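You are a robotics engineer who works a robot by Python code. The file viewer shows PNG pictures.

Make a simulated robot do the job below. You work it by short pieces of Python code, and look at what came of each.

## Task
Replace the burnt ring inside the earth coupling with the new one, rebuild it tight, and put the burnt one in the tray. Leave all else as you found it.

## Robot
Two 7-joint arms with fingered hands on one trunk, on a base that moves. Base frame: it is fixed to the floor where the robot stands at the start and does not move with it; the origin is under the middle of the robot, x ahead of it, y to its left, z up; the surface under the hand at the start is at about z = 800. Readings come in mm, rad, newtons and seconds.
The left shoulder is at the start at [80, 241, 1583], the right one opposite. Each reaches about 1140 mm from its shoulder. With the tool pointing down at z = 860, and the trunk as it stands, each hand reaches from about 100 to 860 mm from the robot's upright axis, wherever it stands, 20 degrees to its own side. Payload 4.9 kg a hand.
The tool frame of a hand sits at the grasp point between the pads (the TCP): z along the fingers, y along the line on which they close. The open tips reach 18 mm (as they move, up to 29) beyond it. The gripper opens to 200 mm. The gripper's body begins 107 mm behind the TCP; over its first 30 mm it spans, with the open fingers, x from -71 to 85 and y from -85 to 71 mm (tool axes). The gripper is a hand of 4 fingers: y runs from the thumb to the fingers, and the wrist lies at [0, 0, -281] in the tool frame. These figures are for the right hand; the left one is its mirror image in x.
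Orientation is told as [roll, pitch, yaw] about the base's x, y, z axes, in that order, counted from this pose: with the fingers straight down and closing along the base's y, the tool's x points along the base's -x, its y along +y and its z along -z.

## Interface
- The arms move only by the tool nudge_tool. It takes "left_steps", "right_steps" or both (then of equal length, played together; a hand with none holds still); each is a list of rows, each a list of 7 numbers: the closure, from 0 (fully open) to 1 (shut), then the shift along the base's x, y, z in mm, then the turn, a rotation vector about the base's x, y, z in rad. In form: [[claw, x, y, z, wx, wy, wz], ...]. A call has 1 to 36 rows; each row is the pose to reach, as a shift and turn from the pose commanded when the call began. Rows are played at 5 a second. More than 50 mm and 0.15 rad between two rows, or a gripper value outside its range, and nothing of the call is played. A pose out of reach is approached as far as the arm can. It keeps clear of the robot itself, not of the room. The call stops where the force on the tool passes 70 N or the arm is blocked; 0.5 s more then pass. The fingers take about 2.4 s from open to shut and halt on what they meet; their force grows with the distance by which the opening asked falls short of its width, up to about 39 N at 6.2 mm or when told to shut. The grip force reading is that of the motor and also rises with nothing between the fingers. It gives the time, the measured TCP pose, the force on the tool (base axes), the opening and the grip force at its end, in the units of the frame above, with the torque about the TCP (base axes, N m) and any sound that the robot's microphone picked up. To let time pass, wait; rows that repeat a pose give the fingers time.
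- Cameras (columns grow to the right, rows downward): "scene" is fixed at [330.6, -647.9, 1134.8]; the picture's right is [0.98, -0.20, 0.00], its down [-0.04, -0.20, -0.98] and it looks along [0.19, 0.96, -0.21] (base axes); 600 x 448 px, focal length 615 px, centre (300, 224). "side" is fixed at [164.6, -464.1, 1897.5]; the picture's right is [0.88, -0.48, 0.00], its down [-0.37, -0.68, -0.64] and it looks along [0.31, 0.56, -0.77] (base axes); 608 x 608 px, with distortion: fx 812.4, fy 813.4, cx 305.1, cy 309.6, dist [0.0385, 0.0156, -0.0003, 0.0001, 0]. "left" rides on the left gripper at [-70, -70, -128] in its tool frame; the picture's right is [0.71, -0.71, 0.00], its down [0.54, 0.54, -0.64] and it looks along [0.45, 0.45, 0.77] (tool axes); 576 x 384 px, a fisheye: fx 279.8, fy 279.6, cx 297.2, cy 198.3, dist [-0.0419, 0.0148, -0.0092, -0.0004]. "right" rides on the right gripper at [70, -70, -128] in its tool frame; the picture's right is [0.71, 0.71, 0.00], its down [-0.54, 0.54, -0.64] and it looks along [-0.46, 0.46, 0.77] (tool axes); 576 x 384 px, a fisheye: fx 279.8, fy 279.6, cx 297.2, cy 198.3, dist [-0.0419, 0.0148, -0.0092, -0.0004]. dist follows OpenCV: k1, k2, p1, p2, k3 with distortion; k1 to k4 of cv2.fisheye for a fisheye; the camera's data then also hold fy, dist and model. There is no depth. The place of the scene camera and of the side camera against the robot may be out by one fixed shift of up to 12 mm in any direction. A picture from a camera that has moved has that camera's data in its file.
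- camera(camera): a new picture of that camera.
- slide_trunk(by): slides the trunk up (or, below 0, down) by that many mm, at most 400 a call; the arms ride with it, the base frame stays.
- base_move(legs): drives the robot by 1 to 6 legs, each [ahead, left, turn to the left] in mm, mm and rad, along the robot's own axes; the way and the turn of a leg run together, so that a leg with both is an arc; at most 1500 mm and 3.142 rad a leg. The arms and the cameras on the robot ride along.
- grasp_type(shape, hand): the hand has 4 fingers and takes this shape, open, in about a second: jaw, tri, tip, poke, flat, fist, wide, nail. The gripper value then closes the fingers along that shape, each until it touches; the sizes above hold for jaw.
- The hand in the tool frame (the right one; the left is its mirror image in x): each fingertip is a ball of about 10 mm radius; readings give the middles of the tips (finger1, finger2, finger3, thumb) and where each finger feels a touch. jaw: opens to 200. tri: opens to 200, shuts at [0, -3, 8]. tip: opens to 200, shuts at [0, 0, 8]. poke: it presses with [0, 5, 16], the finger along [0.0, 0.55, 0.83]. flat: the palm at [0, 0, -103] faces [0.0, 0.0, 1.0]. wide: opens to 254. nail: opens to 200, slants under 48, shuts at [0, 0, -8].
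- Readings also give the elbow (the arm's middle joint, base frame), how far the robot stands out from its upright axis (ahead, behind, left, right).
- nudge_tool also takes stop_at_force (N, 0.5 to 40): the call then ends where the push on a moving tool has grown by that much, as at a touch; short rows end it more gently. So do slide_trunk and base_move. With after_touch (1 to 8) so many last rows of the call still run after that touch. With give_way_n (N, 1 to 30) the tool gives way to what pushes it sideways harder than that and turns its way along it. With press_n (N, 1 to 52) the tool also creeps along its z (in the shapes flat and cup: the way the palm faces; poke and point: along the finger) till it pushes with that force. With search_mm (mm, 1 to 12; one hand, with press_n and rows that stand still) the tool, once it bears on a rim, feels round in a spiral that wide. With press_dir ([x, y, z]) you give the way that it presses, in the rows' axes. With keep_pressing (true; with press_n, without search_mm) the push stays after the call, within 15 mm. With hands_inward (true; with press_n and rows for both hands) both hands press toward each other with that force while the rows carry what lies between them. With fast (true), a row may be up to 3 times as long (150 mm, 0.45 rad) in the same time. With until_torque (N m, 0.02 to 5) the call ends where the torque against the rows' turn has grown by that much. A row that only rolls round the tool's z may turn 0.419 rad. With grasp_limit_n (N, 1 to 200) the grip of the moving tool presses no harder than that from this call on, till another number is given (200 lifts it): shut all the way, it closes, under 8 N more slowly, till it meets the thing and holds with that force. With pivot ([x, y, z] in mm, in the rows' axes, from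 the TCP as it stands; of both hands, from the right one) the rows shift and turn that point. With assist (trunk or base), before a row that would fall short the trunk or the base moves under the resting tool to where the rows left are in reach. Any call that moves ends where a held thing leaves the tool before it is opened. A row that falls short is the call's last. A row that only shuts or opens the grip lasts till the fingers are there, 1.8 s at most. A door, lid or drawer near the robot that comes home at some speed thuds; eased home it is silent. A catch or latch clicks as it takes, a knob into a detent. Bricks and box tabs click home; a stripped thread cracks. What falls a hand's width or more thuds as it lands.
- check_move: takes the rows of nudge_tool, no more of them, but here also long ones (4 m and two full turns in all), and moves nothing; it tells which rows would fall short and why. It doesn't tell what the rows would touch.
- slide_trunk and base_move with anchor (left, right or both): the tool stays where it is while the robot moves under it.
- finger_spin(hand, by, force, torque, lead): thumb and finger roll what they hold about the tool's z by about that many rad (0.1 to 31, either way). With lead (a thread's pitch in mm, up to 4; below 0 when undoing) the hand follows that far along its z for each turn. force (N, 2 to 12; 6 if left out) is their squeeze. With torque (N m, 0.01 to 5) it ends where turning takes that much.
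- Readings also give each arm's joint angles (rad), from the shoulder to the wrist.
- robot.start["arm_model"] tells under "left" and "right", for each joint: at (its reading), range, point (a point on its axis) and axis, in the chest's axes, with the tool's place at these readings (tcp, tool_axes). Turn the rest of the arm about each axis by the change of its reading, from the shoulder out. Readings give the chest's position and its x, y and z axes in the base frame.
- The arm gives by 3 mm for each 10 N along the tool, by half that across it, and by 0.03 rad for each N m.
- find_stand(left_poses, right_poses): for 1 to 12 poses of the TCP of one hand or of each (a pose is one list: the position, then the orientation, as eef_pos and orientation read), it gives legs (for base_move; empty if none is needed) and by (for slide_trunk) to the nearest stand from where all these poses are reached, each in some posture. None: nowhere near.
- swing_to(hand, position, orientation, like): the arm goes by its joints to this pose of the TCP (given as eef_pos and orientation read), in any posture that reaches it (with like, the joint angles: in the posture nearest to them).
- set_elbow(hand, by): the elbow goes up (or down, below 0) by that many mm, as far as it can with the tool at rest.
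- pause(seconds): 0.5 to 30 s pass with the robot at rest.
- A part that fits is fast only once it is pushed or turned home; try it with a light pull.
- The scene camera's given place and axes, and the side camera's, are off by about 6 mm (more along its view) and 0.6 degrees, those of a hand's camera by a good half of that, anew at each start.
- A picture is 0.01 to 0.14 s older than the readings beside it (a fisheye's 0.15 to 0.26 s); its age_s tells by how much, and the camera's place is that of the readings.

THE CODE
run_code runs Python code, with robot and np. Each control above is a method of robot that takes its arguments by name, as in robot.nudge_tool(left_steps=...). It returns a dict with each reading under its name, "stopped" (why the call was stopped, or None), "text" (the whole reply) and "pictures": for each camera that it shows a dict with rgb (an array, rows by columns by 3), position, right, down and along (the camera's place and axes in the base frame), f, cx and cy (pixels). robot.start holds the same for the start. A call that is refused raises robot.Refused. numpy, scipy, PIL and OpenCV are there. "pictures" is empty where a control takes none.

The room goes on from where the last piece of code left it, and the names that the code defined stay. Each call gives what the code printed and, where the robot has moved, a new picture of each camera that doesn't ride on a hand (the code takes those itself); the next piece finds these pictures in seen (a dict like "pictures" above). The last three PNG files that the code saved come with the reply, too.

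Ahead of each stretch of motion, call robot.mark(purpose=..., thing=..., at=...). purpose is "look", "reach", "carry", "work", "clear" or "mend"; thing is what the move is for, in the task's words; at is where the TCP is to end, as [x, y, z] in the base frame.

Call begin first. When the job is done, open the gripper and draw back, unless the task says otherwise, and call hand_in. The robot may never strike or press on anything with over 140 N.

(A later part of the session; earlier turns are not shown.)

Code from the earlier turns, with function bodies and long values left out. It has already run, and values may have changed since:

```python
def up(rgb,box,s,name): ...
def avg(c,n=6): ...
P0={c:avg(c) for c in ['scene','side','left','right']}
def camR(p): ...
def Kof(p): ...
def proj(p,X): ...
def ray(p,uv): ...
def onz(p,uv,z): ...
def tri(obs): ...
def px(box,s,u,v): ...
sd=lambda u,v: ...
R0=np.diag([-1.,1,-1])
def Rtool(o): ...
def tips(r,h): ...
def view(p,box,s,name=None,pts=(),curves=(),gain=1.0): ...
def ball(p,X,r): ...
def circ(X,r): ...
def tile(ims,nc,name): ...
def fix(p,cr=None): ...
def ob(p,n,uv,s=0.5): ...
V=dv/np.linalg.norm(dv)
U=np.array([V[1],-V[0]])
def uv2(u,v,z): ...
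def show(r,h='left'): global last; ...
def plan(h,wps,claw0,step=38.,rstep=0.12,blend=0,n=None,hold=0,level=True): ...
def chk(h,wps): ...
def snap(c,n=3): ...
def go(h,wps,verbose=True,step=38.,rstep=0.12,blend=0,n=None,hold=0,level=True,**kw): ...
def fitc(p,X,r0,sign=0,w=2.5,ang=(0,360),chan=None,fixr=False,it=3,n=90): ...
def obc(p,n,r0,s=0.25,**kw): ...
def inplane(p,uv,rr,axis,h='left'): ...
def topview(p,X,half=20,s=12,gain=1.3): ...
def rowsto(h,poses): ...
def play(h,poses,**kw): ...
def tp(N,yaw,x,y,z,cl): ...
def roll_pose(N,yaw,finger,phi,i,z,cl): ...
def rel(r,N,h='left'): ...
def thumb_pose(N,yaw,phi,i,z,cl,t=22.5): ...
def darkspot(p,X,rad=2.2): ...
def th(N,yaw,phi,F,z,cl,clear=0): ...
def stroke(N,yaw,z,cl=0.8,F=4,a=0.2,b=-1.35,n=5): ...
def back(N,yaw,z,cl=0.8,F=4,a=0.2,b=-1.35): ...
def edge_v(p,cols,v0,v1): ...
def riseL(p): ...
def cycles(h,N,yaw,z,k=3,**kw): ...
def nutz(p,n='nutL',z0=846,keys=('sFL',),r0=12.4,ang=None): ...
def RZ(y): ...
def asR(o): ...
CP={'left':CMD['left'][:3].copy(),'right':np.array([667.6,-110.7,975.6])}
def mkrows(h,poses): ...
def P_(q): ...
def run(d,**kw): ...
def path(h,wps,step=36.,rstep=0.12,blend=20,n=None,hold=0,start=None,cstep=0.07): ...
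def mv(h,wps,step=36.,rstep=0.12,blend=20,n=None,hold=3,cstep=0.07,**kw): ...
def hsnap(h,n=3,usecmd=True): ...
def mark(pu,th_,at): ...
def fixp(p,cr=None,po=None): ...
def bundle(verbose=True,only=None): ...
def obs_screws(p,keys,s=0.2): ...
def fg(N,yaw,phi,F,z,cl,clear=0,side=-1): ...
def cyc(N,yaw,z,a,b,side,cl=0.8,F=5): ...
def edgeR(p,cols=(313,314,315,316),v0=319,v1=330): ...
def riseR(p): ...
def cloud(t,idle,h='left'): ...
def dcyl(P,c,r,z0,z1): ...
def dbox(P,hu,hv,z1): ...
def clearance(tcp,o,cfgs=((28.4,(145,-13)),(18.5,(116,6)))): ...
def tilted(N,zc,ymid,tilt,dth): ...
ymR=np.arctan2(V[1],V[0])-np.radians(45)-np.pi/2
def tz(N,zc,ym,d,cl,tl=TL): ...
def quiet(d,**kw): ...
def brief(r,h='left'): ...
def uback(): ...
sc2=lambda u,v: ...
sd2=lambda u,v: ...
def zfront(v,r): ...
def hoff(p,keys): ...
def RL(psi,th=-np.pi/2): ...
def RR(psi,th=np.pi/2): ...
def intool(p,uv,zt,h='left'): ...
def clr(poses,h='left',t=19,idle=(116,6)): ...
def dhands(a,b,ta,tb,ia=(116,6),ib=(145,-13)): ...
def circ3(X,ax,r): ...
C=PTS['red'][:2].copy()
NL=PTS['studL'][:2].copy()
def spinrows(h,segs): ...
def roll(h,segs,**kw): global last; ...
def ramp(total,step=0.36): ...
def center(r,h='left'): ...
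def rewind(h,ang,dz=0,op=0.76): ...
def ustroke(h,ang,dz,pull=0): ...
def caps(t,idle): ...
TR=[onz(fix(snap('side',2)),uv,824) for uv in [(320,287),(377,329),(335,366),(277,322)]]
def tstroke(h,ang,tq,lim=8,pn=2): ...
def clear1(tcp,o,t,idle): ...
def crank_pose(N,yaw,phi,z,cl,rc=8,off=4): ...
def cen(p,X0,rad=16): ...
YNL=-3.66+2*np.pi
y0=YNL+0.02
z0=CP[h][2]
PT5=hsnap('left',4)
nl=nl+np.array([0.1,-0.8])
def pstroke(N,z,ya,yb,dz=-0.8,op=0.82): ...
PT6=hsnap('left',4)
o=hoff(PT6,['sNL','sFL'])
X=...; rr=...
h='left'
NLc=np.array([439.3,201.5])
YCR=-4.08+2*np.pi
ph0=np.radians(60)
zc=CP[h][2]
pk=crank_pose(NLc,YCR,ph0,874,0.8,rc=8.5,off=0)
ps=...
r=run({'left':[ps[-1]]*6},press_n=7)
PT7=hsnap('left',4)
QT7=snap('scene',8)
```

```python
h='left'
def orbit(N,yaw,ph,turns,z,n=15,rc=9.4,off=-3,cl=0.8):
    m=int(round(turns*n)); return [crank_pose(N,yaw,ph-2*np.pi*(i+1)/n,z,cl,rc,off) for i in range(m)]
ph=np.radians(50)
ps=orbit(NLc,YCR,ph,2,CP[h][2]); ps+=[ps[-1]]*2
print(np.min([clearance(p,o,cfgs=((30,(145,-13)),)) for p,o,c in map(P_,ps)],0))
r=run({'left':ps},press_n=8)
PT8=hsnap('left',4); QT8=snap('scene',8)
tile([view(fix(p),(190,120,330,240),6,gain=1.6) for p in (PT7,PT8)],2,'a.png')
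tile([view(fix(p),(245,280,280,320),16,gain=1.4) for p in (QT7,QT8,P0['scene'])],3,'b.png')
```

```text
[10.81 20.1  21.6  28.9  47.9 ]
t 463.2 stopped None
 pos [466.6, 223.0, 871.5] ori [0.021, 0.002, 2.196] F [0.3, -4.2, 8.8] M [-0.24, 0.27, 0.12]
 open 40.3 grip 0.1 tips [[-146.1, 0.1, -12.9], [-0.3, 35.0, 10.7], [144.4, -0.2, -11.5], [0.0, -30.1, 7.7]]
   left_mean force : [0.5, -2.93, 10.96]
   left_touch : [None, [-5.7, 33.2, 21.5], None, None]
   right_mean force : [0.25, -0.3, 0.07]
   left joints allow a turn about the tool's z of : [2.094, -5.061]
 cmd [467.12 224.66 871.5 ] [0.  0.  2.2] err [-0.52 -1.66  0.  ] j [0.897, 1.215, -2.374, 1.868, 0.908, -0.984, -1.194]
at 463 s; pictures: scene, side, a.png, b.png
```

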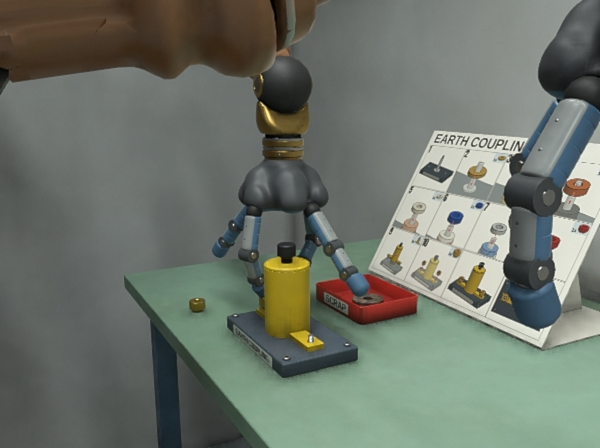

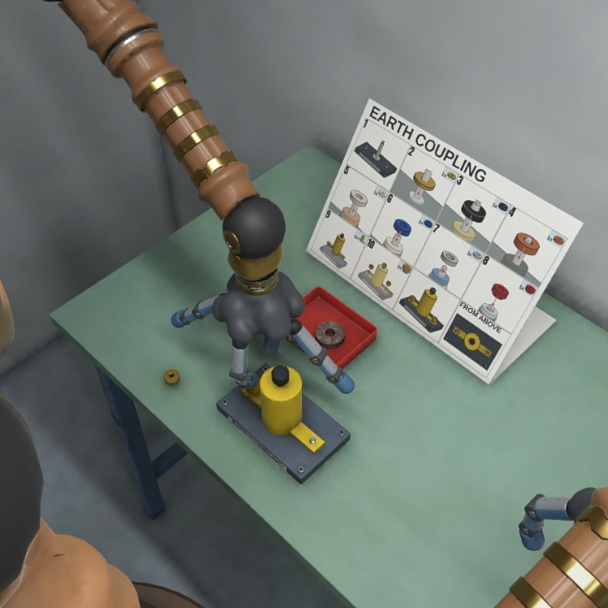

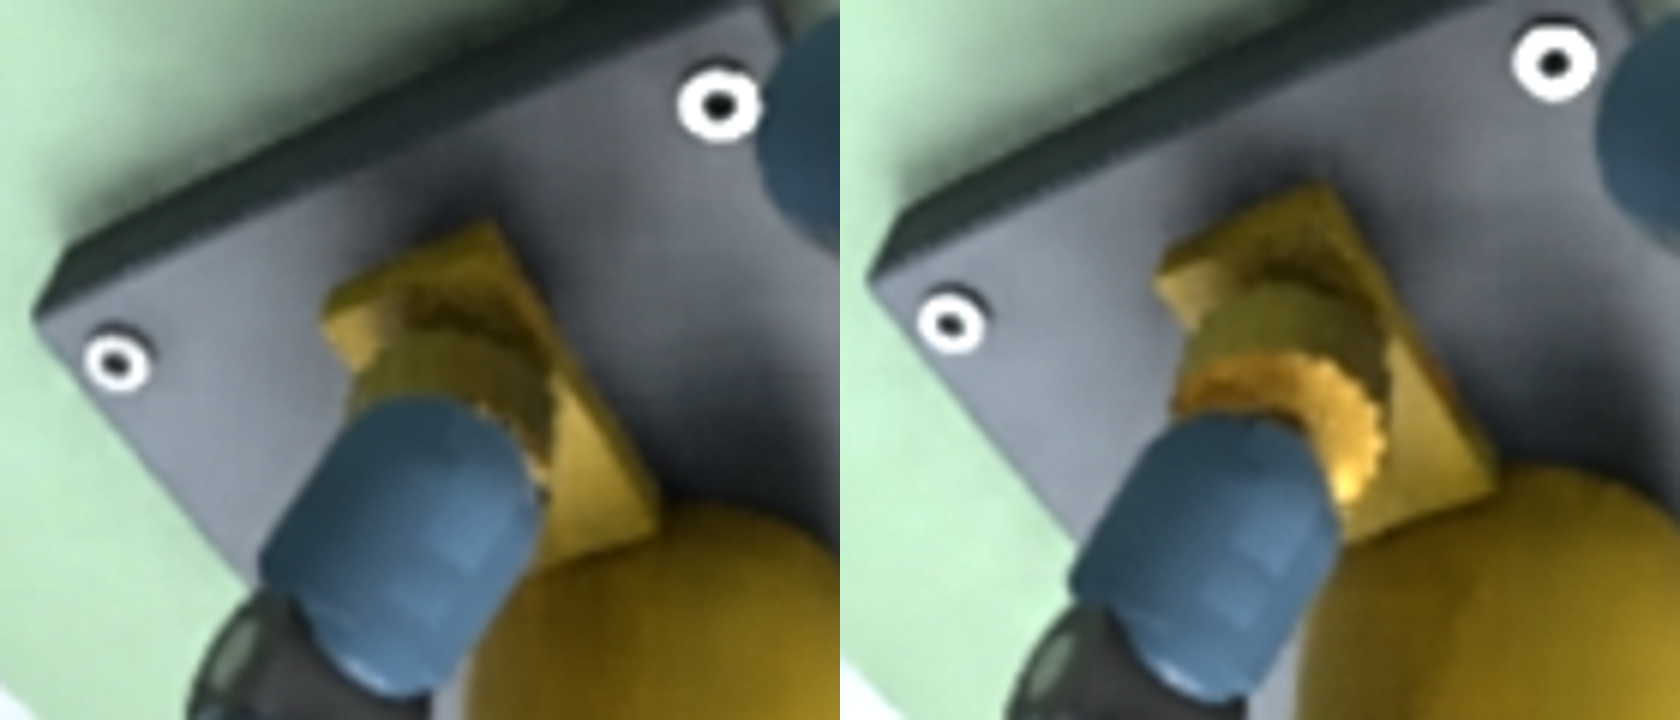

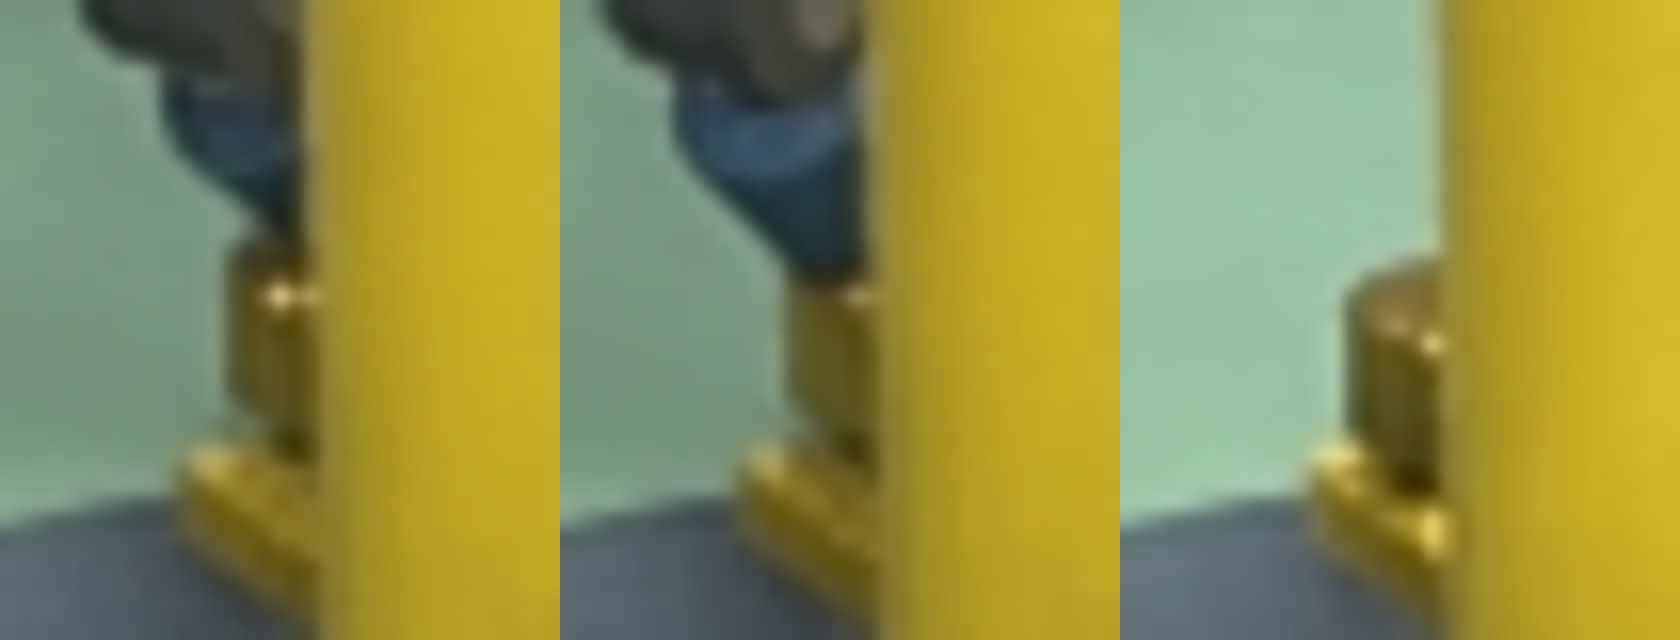

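```python
QT8=snap('scene',16)
for nm,p in (('7',QT7),('8',QT8),('start',P0['scene'])):
    im=p['rgb'].astype(float)
    print(nm); print(np.round(100*(im[294:311,259:265,1]-im[294:311,259:265,0])/(im[294:311,259:265,1]+im[294:311,259:265,0])).astype(int).T)
    print(np.round(im[294:311,259:265].mean(2)).astype(int).T)
def handfit(p):
    o=hoff(p,['sNL','sFL']); q=dict(p); q['position']=p['position']+np.r_[o,0]; return q
tile([view(fix(handfit(p)),(225,145,305,215),10,gain=1.8,curves=[circ([*NL,z],12.4) for z in (836,849.2)]) for p in (PT7,PT8)],2,'a.png')
```

```text
7
[[ 8  8  6  4  2  4  3  4  3  4  6  7  7  2 -3 -6 -7]
 [ 7  4 -1 -4 -4 -4 -3 -3 -3 -2  0  3  4  1 -4 -7 -7]
 [ 5  0 -6 -7 -5 -7 -6 -5 -5 -5 -3 -1  1 -1 -5 -7 -7]
 [ 5 -2 -7 -7 -4 -7 -8 -7 -6 -5 -5 -3 -3 -5 -6 -6 -8]
 [-1 -4 -8 -9 -6 -8 -8 -7 -6 -6 -5 -5 -5 -6 -7 -6 -7]
 [-3 -5 -6 -6 -5 -6 -6 -6 -6 -6 -6 -5 -5 -5 -6 -6 -6]]
[[ 96  73  58  57  58  59  59  59  58  57  60  75  73  76  91  82  77]
 [ 71  46  38  44  45  45  47  47  48  47  47  57  74  72  74  69  73]
 [ 49  42  36  43  69  51  47  49  50  50  49  51  61  60  65  71  72]
 [ 29  36  34  62 122  67  43  46  48  48  49  49  47  39  47  68  66]
 [ 34  33  34  47  85  52  43  44  45  45  45  45  43  30  35  61  64]
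 [ 72  63  61  69  96  69  61  56  55  54  55  55  54  47  46  60  60]]
8
[[21 20 12  7  4  3  3  3  4  4  6  6  6  4 -2 -6 -7]
 [21 20 14  3 -2 -3 -3 -2 -2 -2  0  3  3  2 -4 -6 -7]
 [21 17 10  0 -6 -6 -5 -5 -4 -4 -3 -2  0 -1 -4 -6 -7]
 [18 15  9 -3 -6 -8 -6 -5 -4 -4 -4 -3 -3 -4 -6 -6 -7]
 [ 6  5  1 -5 -5 -6 -7 -6 -5 -5 -5 -5 -5 -5 -7 -6 -7]
 [-2 -2 -3 -5 -6 -5 -5 -6 -6 -5 -5 -5 -5 -5 -6 -6 -6]]
[[33 32 42 52 61 61 62 63 62 60 62 74 84 72 70 69 69]
 [35 32 29 34 49 53 52 53 53 52 52 56 67 63 55 59 67]
 [35 34 30 29 43 47 48 49 50 50 49 49 52 53 54 55 61]
 [32 31 27 31 51 46 46 49 49 50 51 50 47 39 43 55 57]
 [40 35 31 47 84 54 44 45 46 47 48 49 48 33 33 51 57]
 [72 63 60 63 82 66 60 55 54 55 56 56 56 50 48 48 56]]
start
[[ 11  11   9   7   5   4   4   5   5   6   6   6   5   0  -3  -6  -6]
 [ 11  10   8   5   0  -3  -3  -2  -2  -1   0   0  -1  -4  -5  -7  -7]
 [ 11   9   6   1  -4  -7  -6  -6  -5  -5  -5  -4  -4  -5  -6  -8  -8]
 [ 10   8   4  -2  -6  -8  -6  -8  -6  -6  -5  -5  -5  -6  -6  -9 -11]
 [  9   6   3  -4  -6  -8  -8  -7  -8  -6  -5  -5  -5  -7  -6  -9 -14]
 [  6   4   0  -5  -7  -7  -6  -5  -6  -6  -5  -5  -6  -6  -5  -6 -11]]
[[124 124 125 120  85  69  69  68  68  67  66  63  64  92 120  87  94]
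 [124 126 123  88  71  69  60  49  48  48  46  43  41  52  72  65  73]
 [124 126 117  79  72  76  79  54  50  50  49  48  45  43  48  49  55]
 [125 125 102  75  72  77  90  56  46  49  48  48  46  44  42  32  33]
 [125 124  91  72  70  72  75  70  48  44  45  44  42  40  38  27  27]
 [122 119  83  70  67  70  83 119  70  49  52  51  47  46  45  40  35]]
[('sNL', [0.86, 0.42], -128), ('sFL', [0.81, 0.61], -197)]
[('sNL', [-0.05, 2.1], -147), ('sFL', [0.21, 2.29], -216)]
at 463 s; pictures: a.png
```

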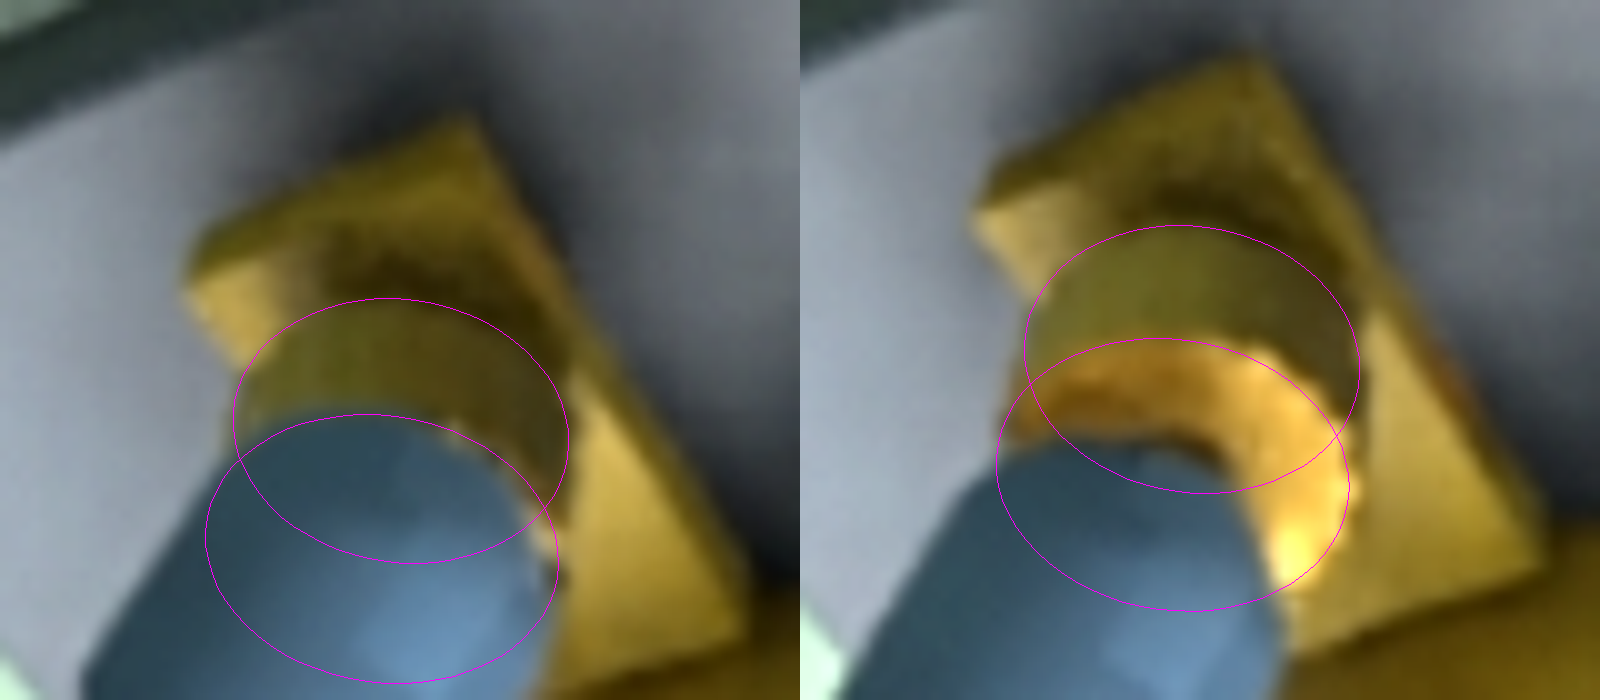

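```python
rc_=robot.camera(camera='scene'); print([k for k in rc_ if k!='pictures'])
for y in (-3.79,-3.85,-3.9,-3.95,-4.0):
    row=[]
    for a in (0.25,0.45,0.65,0.85):
        ps=cyc(NLc,y,851,a,-1.5,-1)
        row.append(np.min([clearance(p,o,cfgs=((30,(145,-13)),))[:3] for p,o,c in map(P_,ps)],0).round(1))
    print(y,row)
```

```text
['stopped', 'text', 'taken']
-3.79 [array([ 5.3, 13.5,  4.2]), array([ 0.6, 13.5,  4.2]), array([-3.6, 13.5,  4.2]), array([-7.2, 12.8,  4.2])]
-3.85 [array([ 4.7, 13.5,  4.2]), array([ 2.8, 13.5,  4.2]), array([-1.4, 13.5,  4.2]), array([-5.1, 13.5,  4.2])]
-3.9 [array([ 1.8, 11.3,  4.2]), array([ 3.1, 10.9,  4.2]), array([ 0.2, 11.4,  4.2]), array([-3.4, 12.4,  4.2])]
-3.95 [array([-0.9,  8.2,  4.2]), array([0.3, 7.7, 4.2]), array([0.2, 8.2, 4.2]), array([-1.9,  9.5,  4.2])]
-4.0 [array([-3.1,  5.2,  4.2]), array([-2.1,  4.6,  4.2]), array([-2.7,  4.9,  4.2]), array([-3.3,  6.3,  4.2])]
at 463 s; pictures: none, as the robot has not moved
```

```python
h='left'
YRL=-3.81+2*np.pi
CP[h][2]=869.0
pre=P_(fg(NLc,YRL,0.25,0,851.5,0.8,5,-1))
ps=path(h,[(CP[h]+[0,0,7],YCR,0.8),(np.r_[pre[0][:2],876],YRL,0.8),(np.r_[pre[0][:2],856],YRL,0.8)],step=14,blend=5,hold=1)
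print(len(ps),[int(clearance(p,o,cfgs=((30,(145,-13)),))[0]) for p,o,c in map(P_,ps)])
r=quiet({'left':ps}); brief(r); print(CP[h])
dz=r['left_eef_pos'][2]-CP[h][2]; print('dz',dz)
if abs(dz)>1: CP[h][2]+=dz*0.7
Qa=snap('scene',10); ra=riseL(Qa)
ps=[pre]+cyc(NLc,YRL,851.5,0.25,-1.5,-1)*2+cyc(NLc,YRL,851.5,0.25,-1.5,-1)[:8]+[cyc(NLc,YRL,851.5,0.25,-1.5,-1)[7]]
r=quiet({'left':ps}); brief(r)
Qb=snap('scene',10); rb=riseL(Qb)
PT9=hsnap('left',4)
tile([view(fix(p),(245,280,280,320),16,gain=1.4) for p in (Qa,Qb,P0['scene'])],3,'b.png')
view(fix(handfit(PT9)),(200,110,380,250),6,'a.png',gain=1.5,curves=[circ([*NL,z],12.4) for z in (836,849.2)])
```

```text
8 [21, 19, 12, 7, 6, 6, 6, 6]
t 465.3 None pos [446.8, 203.2, 854.2] Fm None F [0.2, -0.4, 0.6] M [-0.02, 0.04, 0.0] op 40.8 touch None {}
[447.73 202.2  856.  ]
dz -1.7999999999999545
rise [6.63 6.58 6.03 6.46] 6.426969061121526
t 471.9 None pos [435.5, 241.8, 851.0] Fm None F [0.5, -0.1, 0.2] M [0.02, -0.02, -0.02] op 39.8 touch None {}
rise [3.39 3.48 3.11 3.3 ] 3.3200701131684225
[('sNL', [-1.21, -0.15], -150), ('sFL', [-1.74, -0.38], -113)]
at 472 s; pictures: scene, side, b.png, a.png
```

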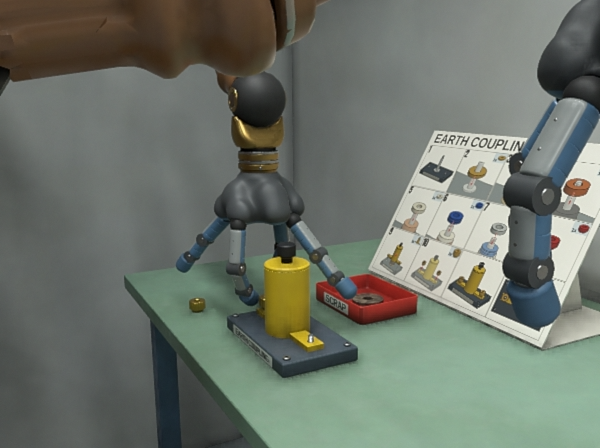

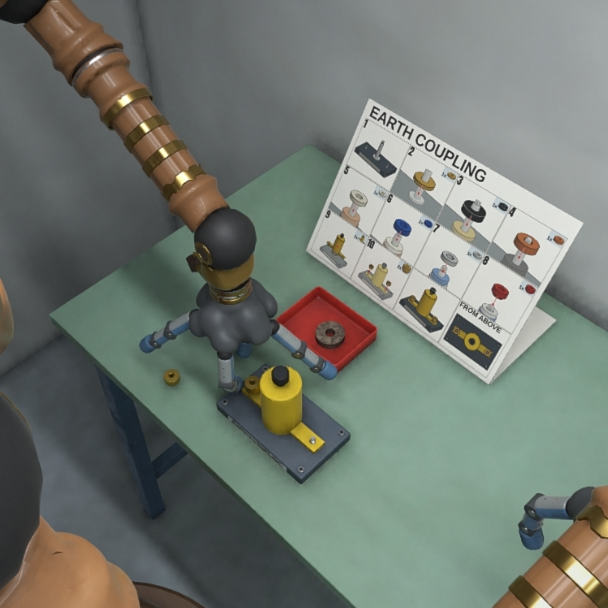

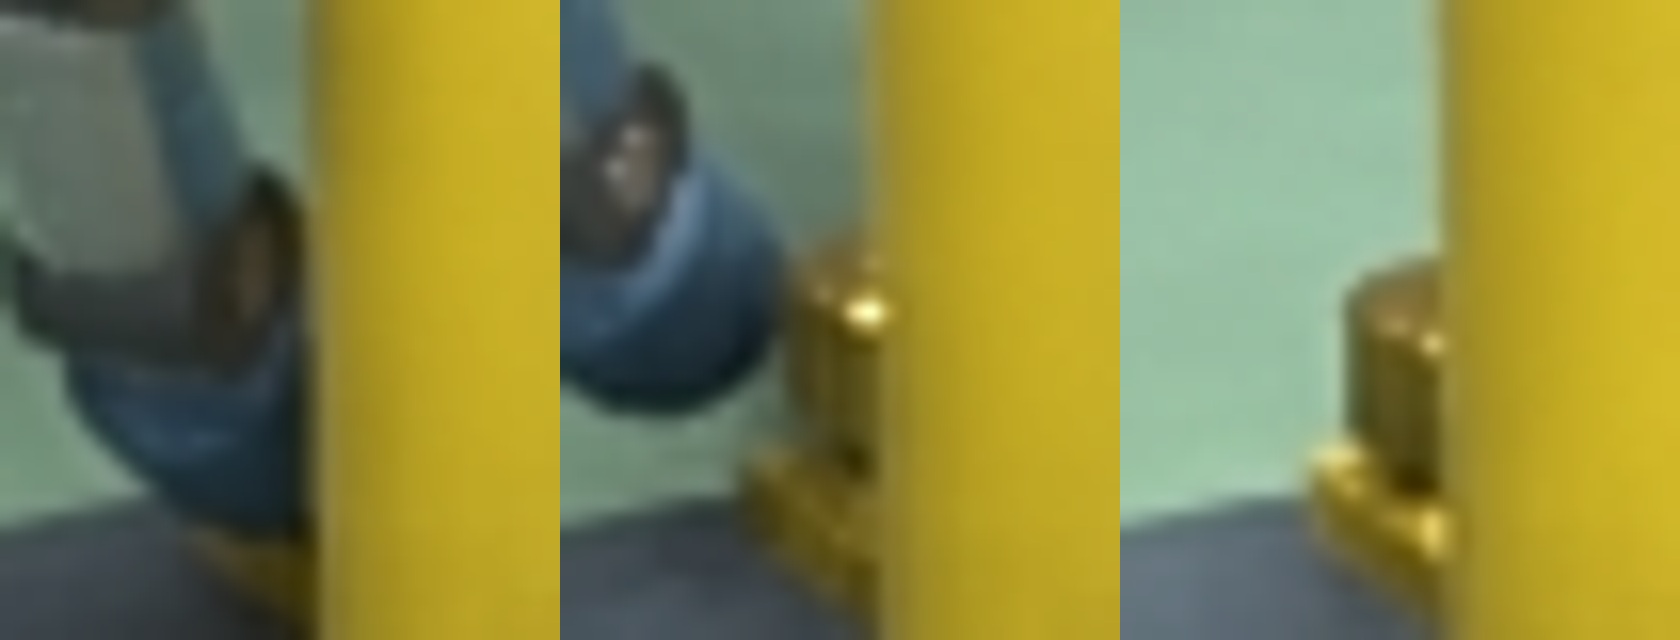

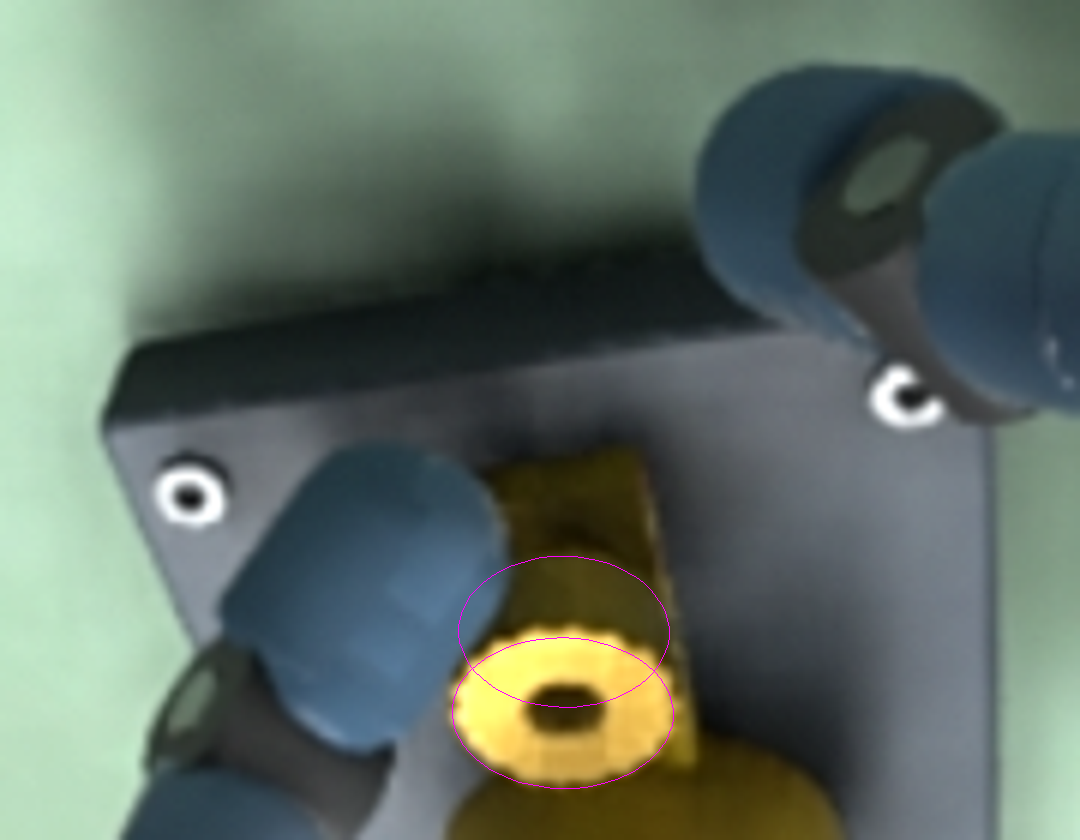

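```python
import io,contextlib
def nuttop(p,N,keys):
    with contextlib.redirect_stdout(io.StringIO()): o=hoff(p,keys)
    away=(N-C)/np.linalg.norm(N-C); zs=np.array([845.,847,849]); d=[]
    for z in zs:
        X,rr,e,n=fitc(p,[*(N-o),z],4.6,w=3.0); d.append((X[:2]+o-N)@away)
    k=np.polyfit(d,zs,1); return k[1],np.round(d,2)
print(nuttop(PT9,NL,['sNL','sFL']))
def three(N,yaw,z):
    c=cyc(N,yaw,z,0.25,-1.5,-1); return c[8:]+c+c+c[:8]
r=quiet({'left':three(NLc,YRL,851)}); brief(r)
r=quiet({'left':three(NLc,YRL,850.3)+[three(NLc,YRL,850.3)[-1]]*2}); brief(r)
Qb=snap('scene',10); rb=riseL(Qb)
PT9=hsnap('left',4); print(nuttop(PT9,NL,['sNL','sFL']))
tile([view(fix(p),(245,280,280,320),16,gain=1.4) for p in (Qb,P0['scene'])],2,'b.png')
view(fix(handfit(PT9)),(200,110,380,250),6,'a.png',gain=1.5,curves=[circ([*NL,z],12.4) for z in (832,845.2)])
```

```text
(np.float64(848.1125684328131), array([-3.24, -1.16,  0.92]))
t 479.1 None pos [435.3, 240.7, 849.7] Fm None F [-0.1, 0.6, -0.1] M [-0.04, -0.02, 0.02] op 39.5 touch None {}
t 486.4 None pos [435.2, 240.6, 850.0] Fm [-0.49, 0.2, -0.26] F [0.2, 0.4, 0.4] M [-0.01, -0.01, -0.01] op 39.0 touch None {}
rise [1.72 1.43 1.42 1.79] 1.5899169103192665
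(np.float64(846.7620712536266), array([-1.83,  0.25,  2.33]))
[('sNL', [0.03, 0.11], -152), ('sFL', [-0.68, -0.23], -90)]
at 486 s; pictures: scene, side, b.png, a.png
```

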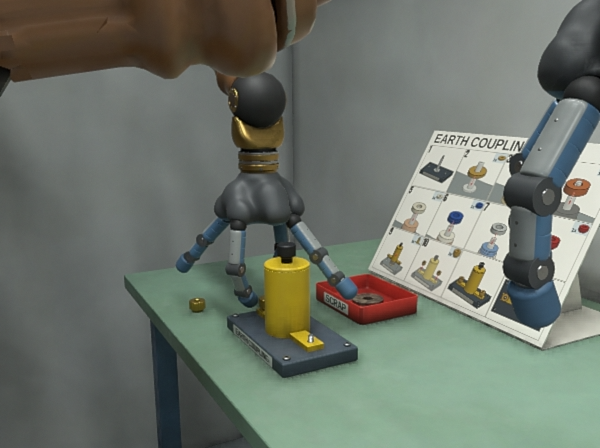

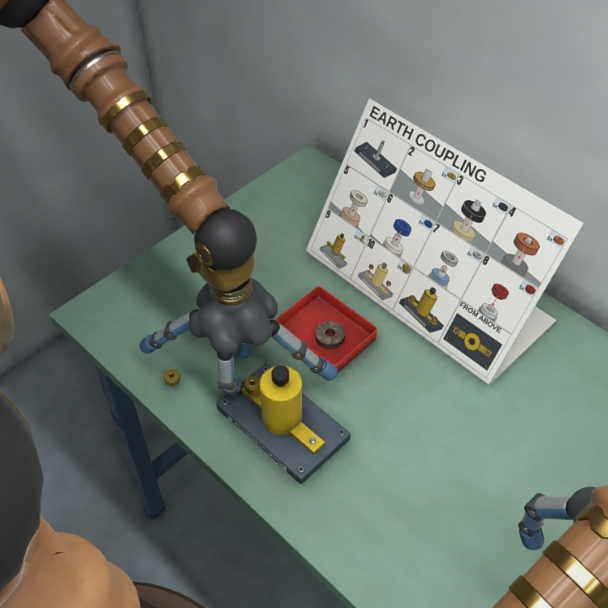

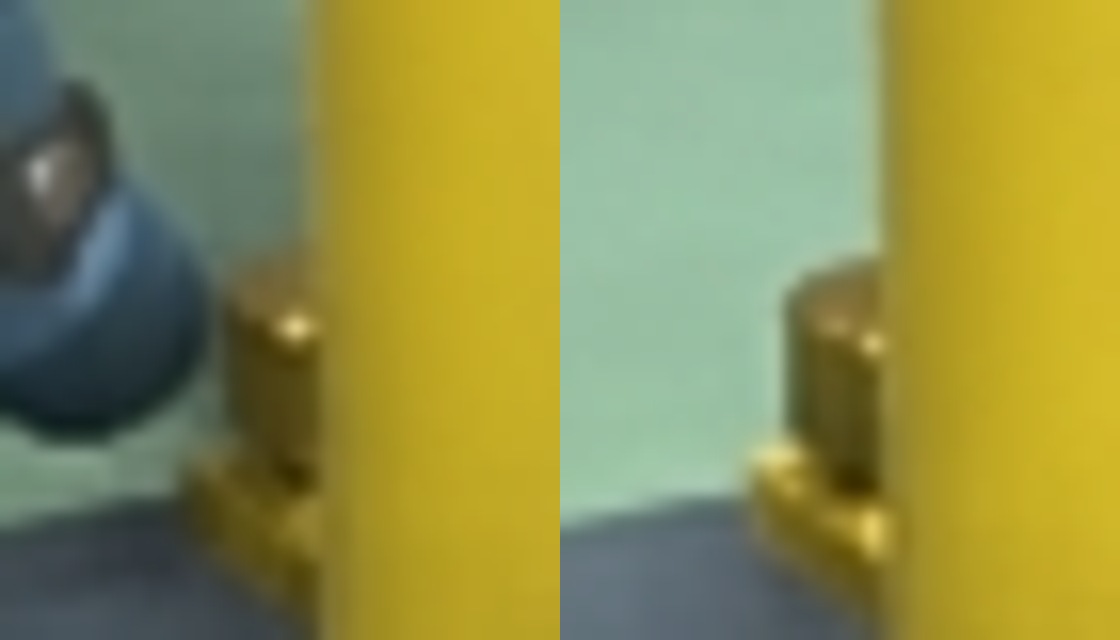

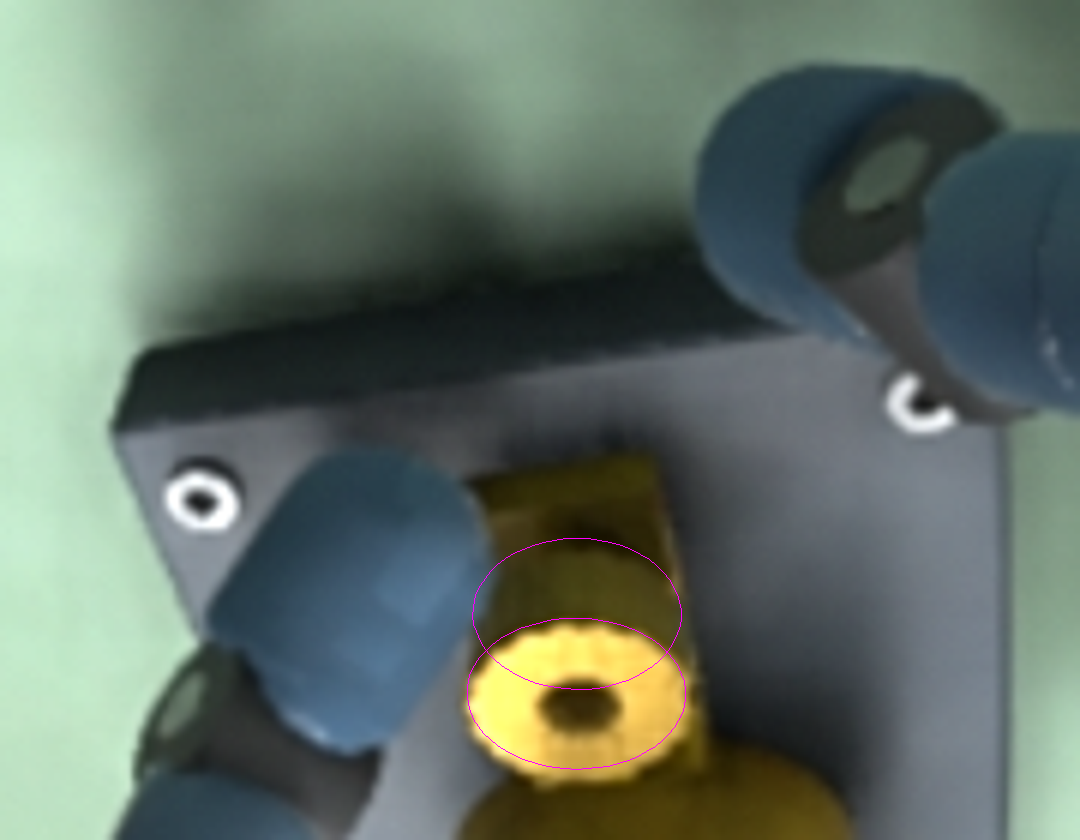

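```python
r=quiet({'left':three(NLc,YRL,850)}); brief(r)
r=quiet({'left':three(NLc,YRL,849.7)+[three(NLc,YRL,849.7)[-1]]*2}); brief(r)
Qb=snap('scene',10); rb=riseL(Qb)
PT9=hsnap('left',4); print(nuttop(PT9,NL,['sNL','sFL']))
tile([view(fix(p),(245,280,280,320),16,gain=1.4) for p in (Qb,P0['scene'])],2,'b.png')
view(fix(handfit(PT9)),(200,110,380,250),6,'a.png',gain=1.5,curves=[circ([*NL,z],12.4) for z in (832,845.2)])
```

```text
t 493.5 None pos [435.6, 240.9, 849.3] Fm None F [-0.7, -0.3, 0.3] M [-0.01, -0.02, -0.02] op 39.0 touch None {}
t 500.7 None pos [436.7, 241.2, 848.5] Fm [-0.02, 0.18, 0.03] F [0.4, -0.7, 0.3] M [0.0, 0.01, 0.01] op 39.4 touch None {}
rise [0.87 1.2  0.81 0.59] 0.8657971360829212
(np.float64(845.447633860266), array([-0.47,  1.62,  3.7 ]))
[('sNL', [-0.85, -0.94], -150), ('sFL', [-1.2, -0.96], -120)]
at 501 s; pictures: scene, side, b.png, a.png
```

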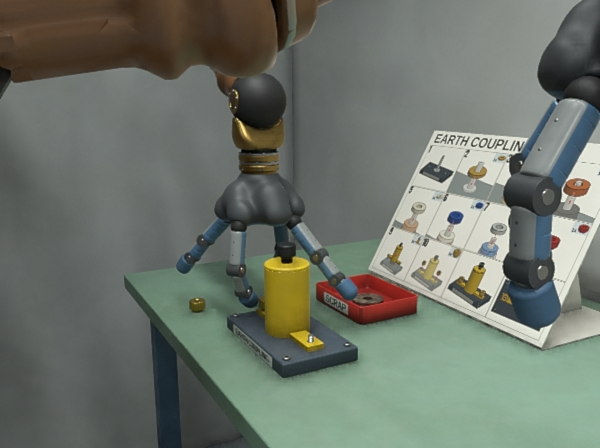

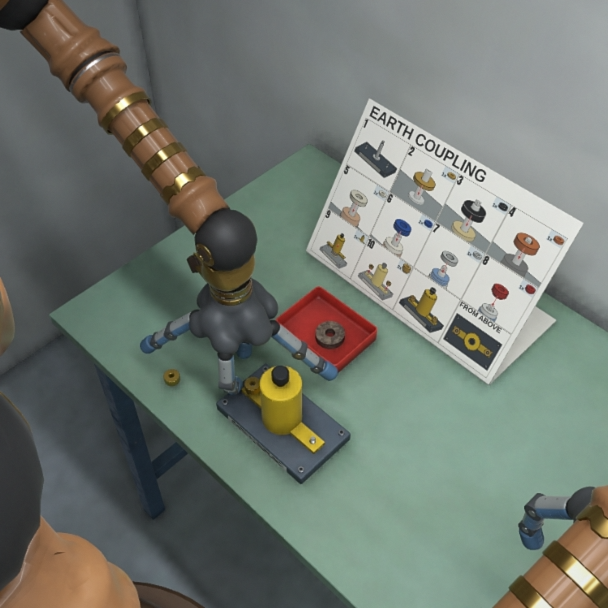

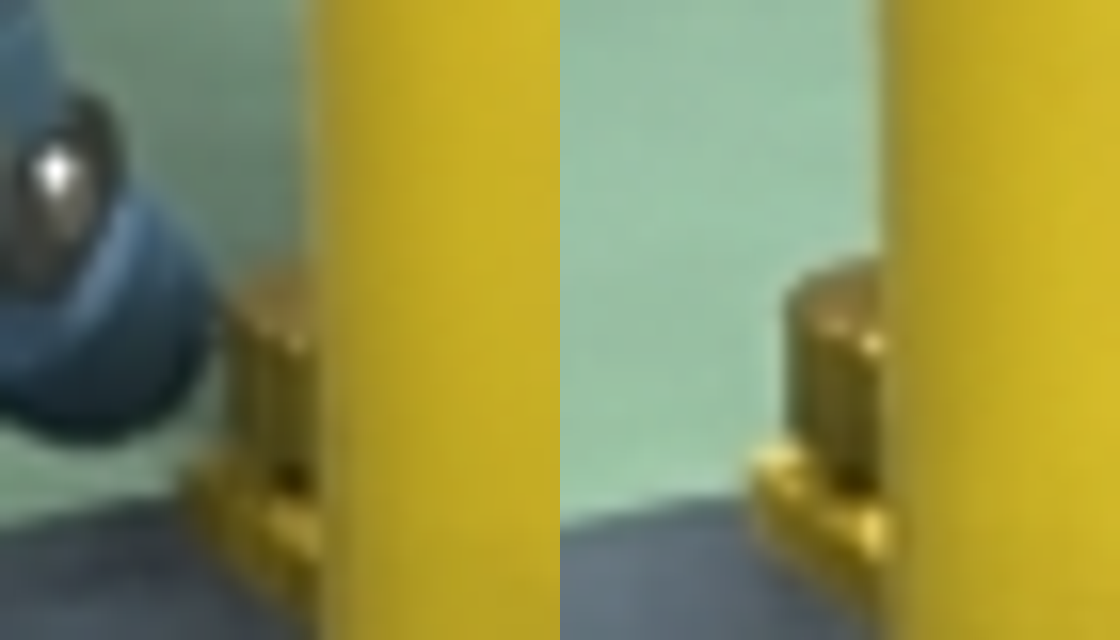

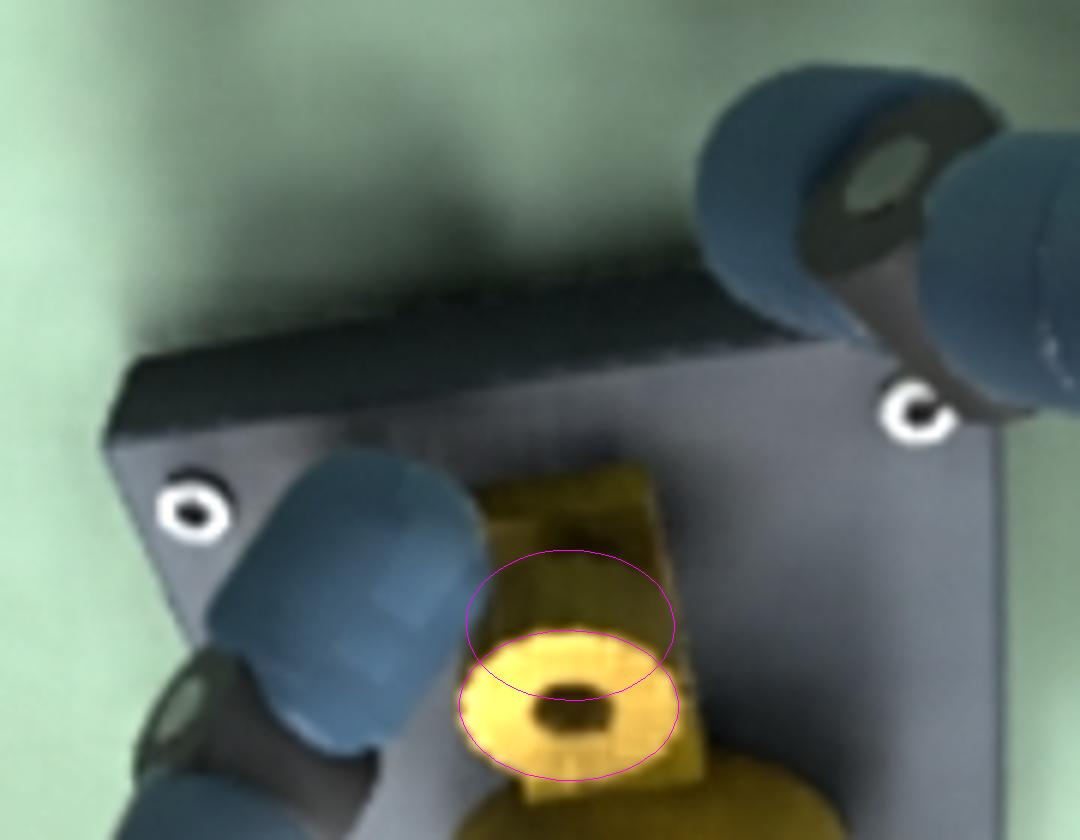

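```python
nR=np.array([340.1,298.1])
ymL=ymR+np.pi
def extra(p,o):
    out=[]
    for t,idle in ((28.4,(145,-13)),(24,(130,-3)),(18.5,(116,6))):
        P,rad=cloud(t,idle); P=p+P@(asR(o).as_matrix()@R0).T
        tr=np.min([ (np.linalg.norm(P-(a+f*(b-a)),axis=1)-rad).min() for a,b in zip(TR,TR[1:]+TR[:1]) for f in np.linspace(0,1,30)])
        out.append([(dcyl(P,nR,12.4,800,818)-rad).min(),tr])
    return np.min(out,0)
for tl_ in (0,8,12,15):
    print('tilt',tl_)
    for d in (13,10,7,4,0,-8,-14,-17,-20):
        p,o,c=tz(NL,841.5,ymL,d,1.0,np.radians(tl_)); print('  ',d,clearance(p,o).round(1),extra(p,o).round(1))
```

```text
tilt 0
   13 [-8.4 12.   2.7 10.  29. ] [48.  22.4]
   10 [-5.3 12.2  2.7 10.  29. ] [42.6 26. ]
   7 [-2.3 12.3  2.7 10.  29. ] [37.4 30.1]
   4 [ 0.8 12.2  2.7 10.  29. ] [32.5 34.8]
   0 [ 4.7 12.1  2.8 10.  29. ] [26.6 41.7]
   -8 [ 5.  12.3  3.1 10.  29. ] [18.3 56.7]
   -14 [-0.9 11.8  3.3 10.  29. ] [16.  68.4]
   -17 [-4.3  8.5  3.5 10.  29. ] [16.  74.3]
   -20 [-7.7  5.2  3.6 10.  29. ] [16.8 76.7]
tilt 8
   13 [-3.8 18.9  1.   7.2 19.6] [44.4 30.3]
   10 [-1.4 21.4  0.9  7.2 19.6] [38.6 33. ]
   7 [ 1.  24.   0.9  7.2 19.6] [32.9 36.4]
   4 [ 3.4 24.3  0.9  7.2 19.6] [27.5 40.4]
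   0 [ 6.4 24.1  1.   7.2 19.6] [20.6 46.5]
   -8 [ 9.7 24.5  1.3  7.2 19.6] [ 9.8 60.2]
   -14 [ 3.2 19.9  1.6  7.2 19.6] [ 6.2 71.2]
   -17 [ 0.1 16.7  1.8  7.2 19.6] [ 6.2 75.3]
   -20 [-3.2 13.4  2.   7.2 19.6] [ 7.3 74.2]
tilt 12
   13 [-2.4 20.4  0.1  5.8 13.9] [43.9 34.8]
   10 [-0.1 23.3  0.   5.8 13.9] [37.9 37. ]
   7 [ 2.3 26.  -0.   5.8 13.9] [31.5 40. ]
   4 [ 4.5 28.5 -0.   5.8 13.9] [25.2 43.7]
   0 [ 7.4 31.4  0.1  5.8 13.9] [17.1 49.3]
   -8 [12.3 29.8  0.4  5.8 13.9] [ 5.  62.2]
   -14 [ 5.5 23.4  0.8  5.8 13.9] [ 2.7 72.7]
   -17 [ 2.1 20.1  0.9  5.8 13.9] [ 2.5 72.9]
   -20 [-1.3 16.7  1.1  5.8 13.9] [ 3.7 71.5]
tilt 15
   13 [-1.3 22.  -0.6  4.8  9.7] [43.6 38.3]
   10 [ 1.  24.9 -0.7  4.8  9.7] [37.  40.3]
   7 [ 3.3 27.7 -0.7  4.8  9.7] [30.4 43. ]
   4 [ 5.4 30.3 -0.7  4.8  9.7] [23.8 46.3]
   0 [ 8.1 33.6 -0.6  4.8  9.7] [15.3 51.5]
   -8 [12.6 32.1 -0.2  4.8  9.7] [ 1.1 63.8]
   -14 [ 7.4 25.7  0.1  4.8  9.7] [-1.1 72. ]
   -17 [ 4.  22.3  0.3  4.8  9.7] [-1.1 70.3]
   -20 [ 0.7 18.9  0.5  4.8  9.7] [-1.1 68.8]
at 501 s; pictures: none, as the robot has not moved
```

```python
h='left'
T10=np.radians(10)
c=cyc(NLc,YRL,849.7,0.25,-1.5,-1)
ps=c[8:]+c+c[:10]
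a0=tz(NLc+[0.2,0.2],841.8,ymL,4.5,0.81,T10)
ps+=path(h,[(P_(c[10])[0]+[0,0,1],YRL,0.8),a0],step=10,rstep=0.08,blend=0,start=(P_(c[9])[0],RZ(YRL),0.8),n=7)
print(len(ps),[clearance(p,o,cfgs=((30,(145,-13)),))[[0,2]].round(0).tolist() for p,o,c_ in map(P_,ps[-8:])])
t=robot.check_move(left_steps=mkrows('left',[P_(p) for p in ps]))['text']; print(t[:40]); assert t.startswith('every')
r=quiet({'left':ps}); brief(r)
r=quiet({'left':[(a0[0],a0[1],1.0)]*6},grasp_limit_n=6); brief(r)
PU0=hsnap('left',4); print(r['left_fingertips'])
view(fix(PU0),(240,110,350,230),8,'a.png',gain=1.2)
```

```text
31 [[7.0, 9.0], [9.0, 9.0], [11.0, 6.0], [6.0, 5.0], [5.0, 6.0], [4.0, 6.0], [4.0, 4.0], [4.0, 4.0]]
every row is in reach
left fingertips at
t 507.1 None pos [438.6, 203.8, 849.1] Fm None F [0.0, -0.2, 0.0] M [0.01, 0.01, -0.03] op 38.9 touch None {}
t 509.9 None pos [438.7, 203.8, 848.6] Fm [0.16, 0.12, -0.06] F [0.1, -0.6, -1.0] M [0.02, -0.01, 0.01] op 22.9 touch [None, [-0.8, 13.1, 7.6], None, [-1.1, -12.9, 8.1]] {}
[[-115.0, 0.0, 7.5], [0.2, 21.3, 8.2], [121.0, -0.2, 3.9], [-0.1, -19.6, 7.5]]
at 510 s; pictures: scene, side, a.png
```

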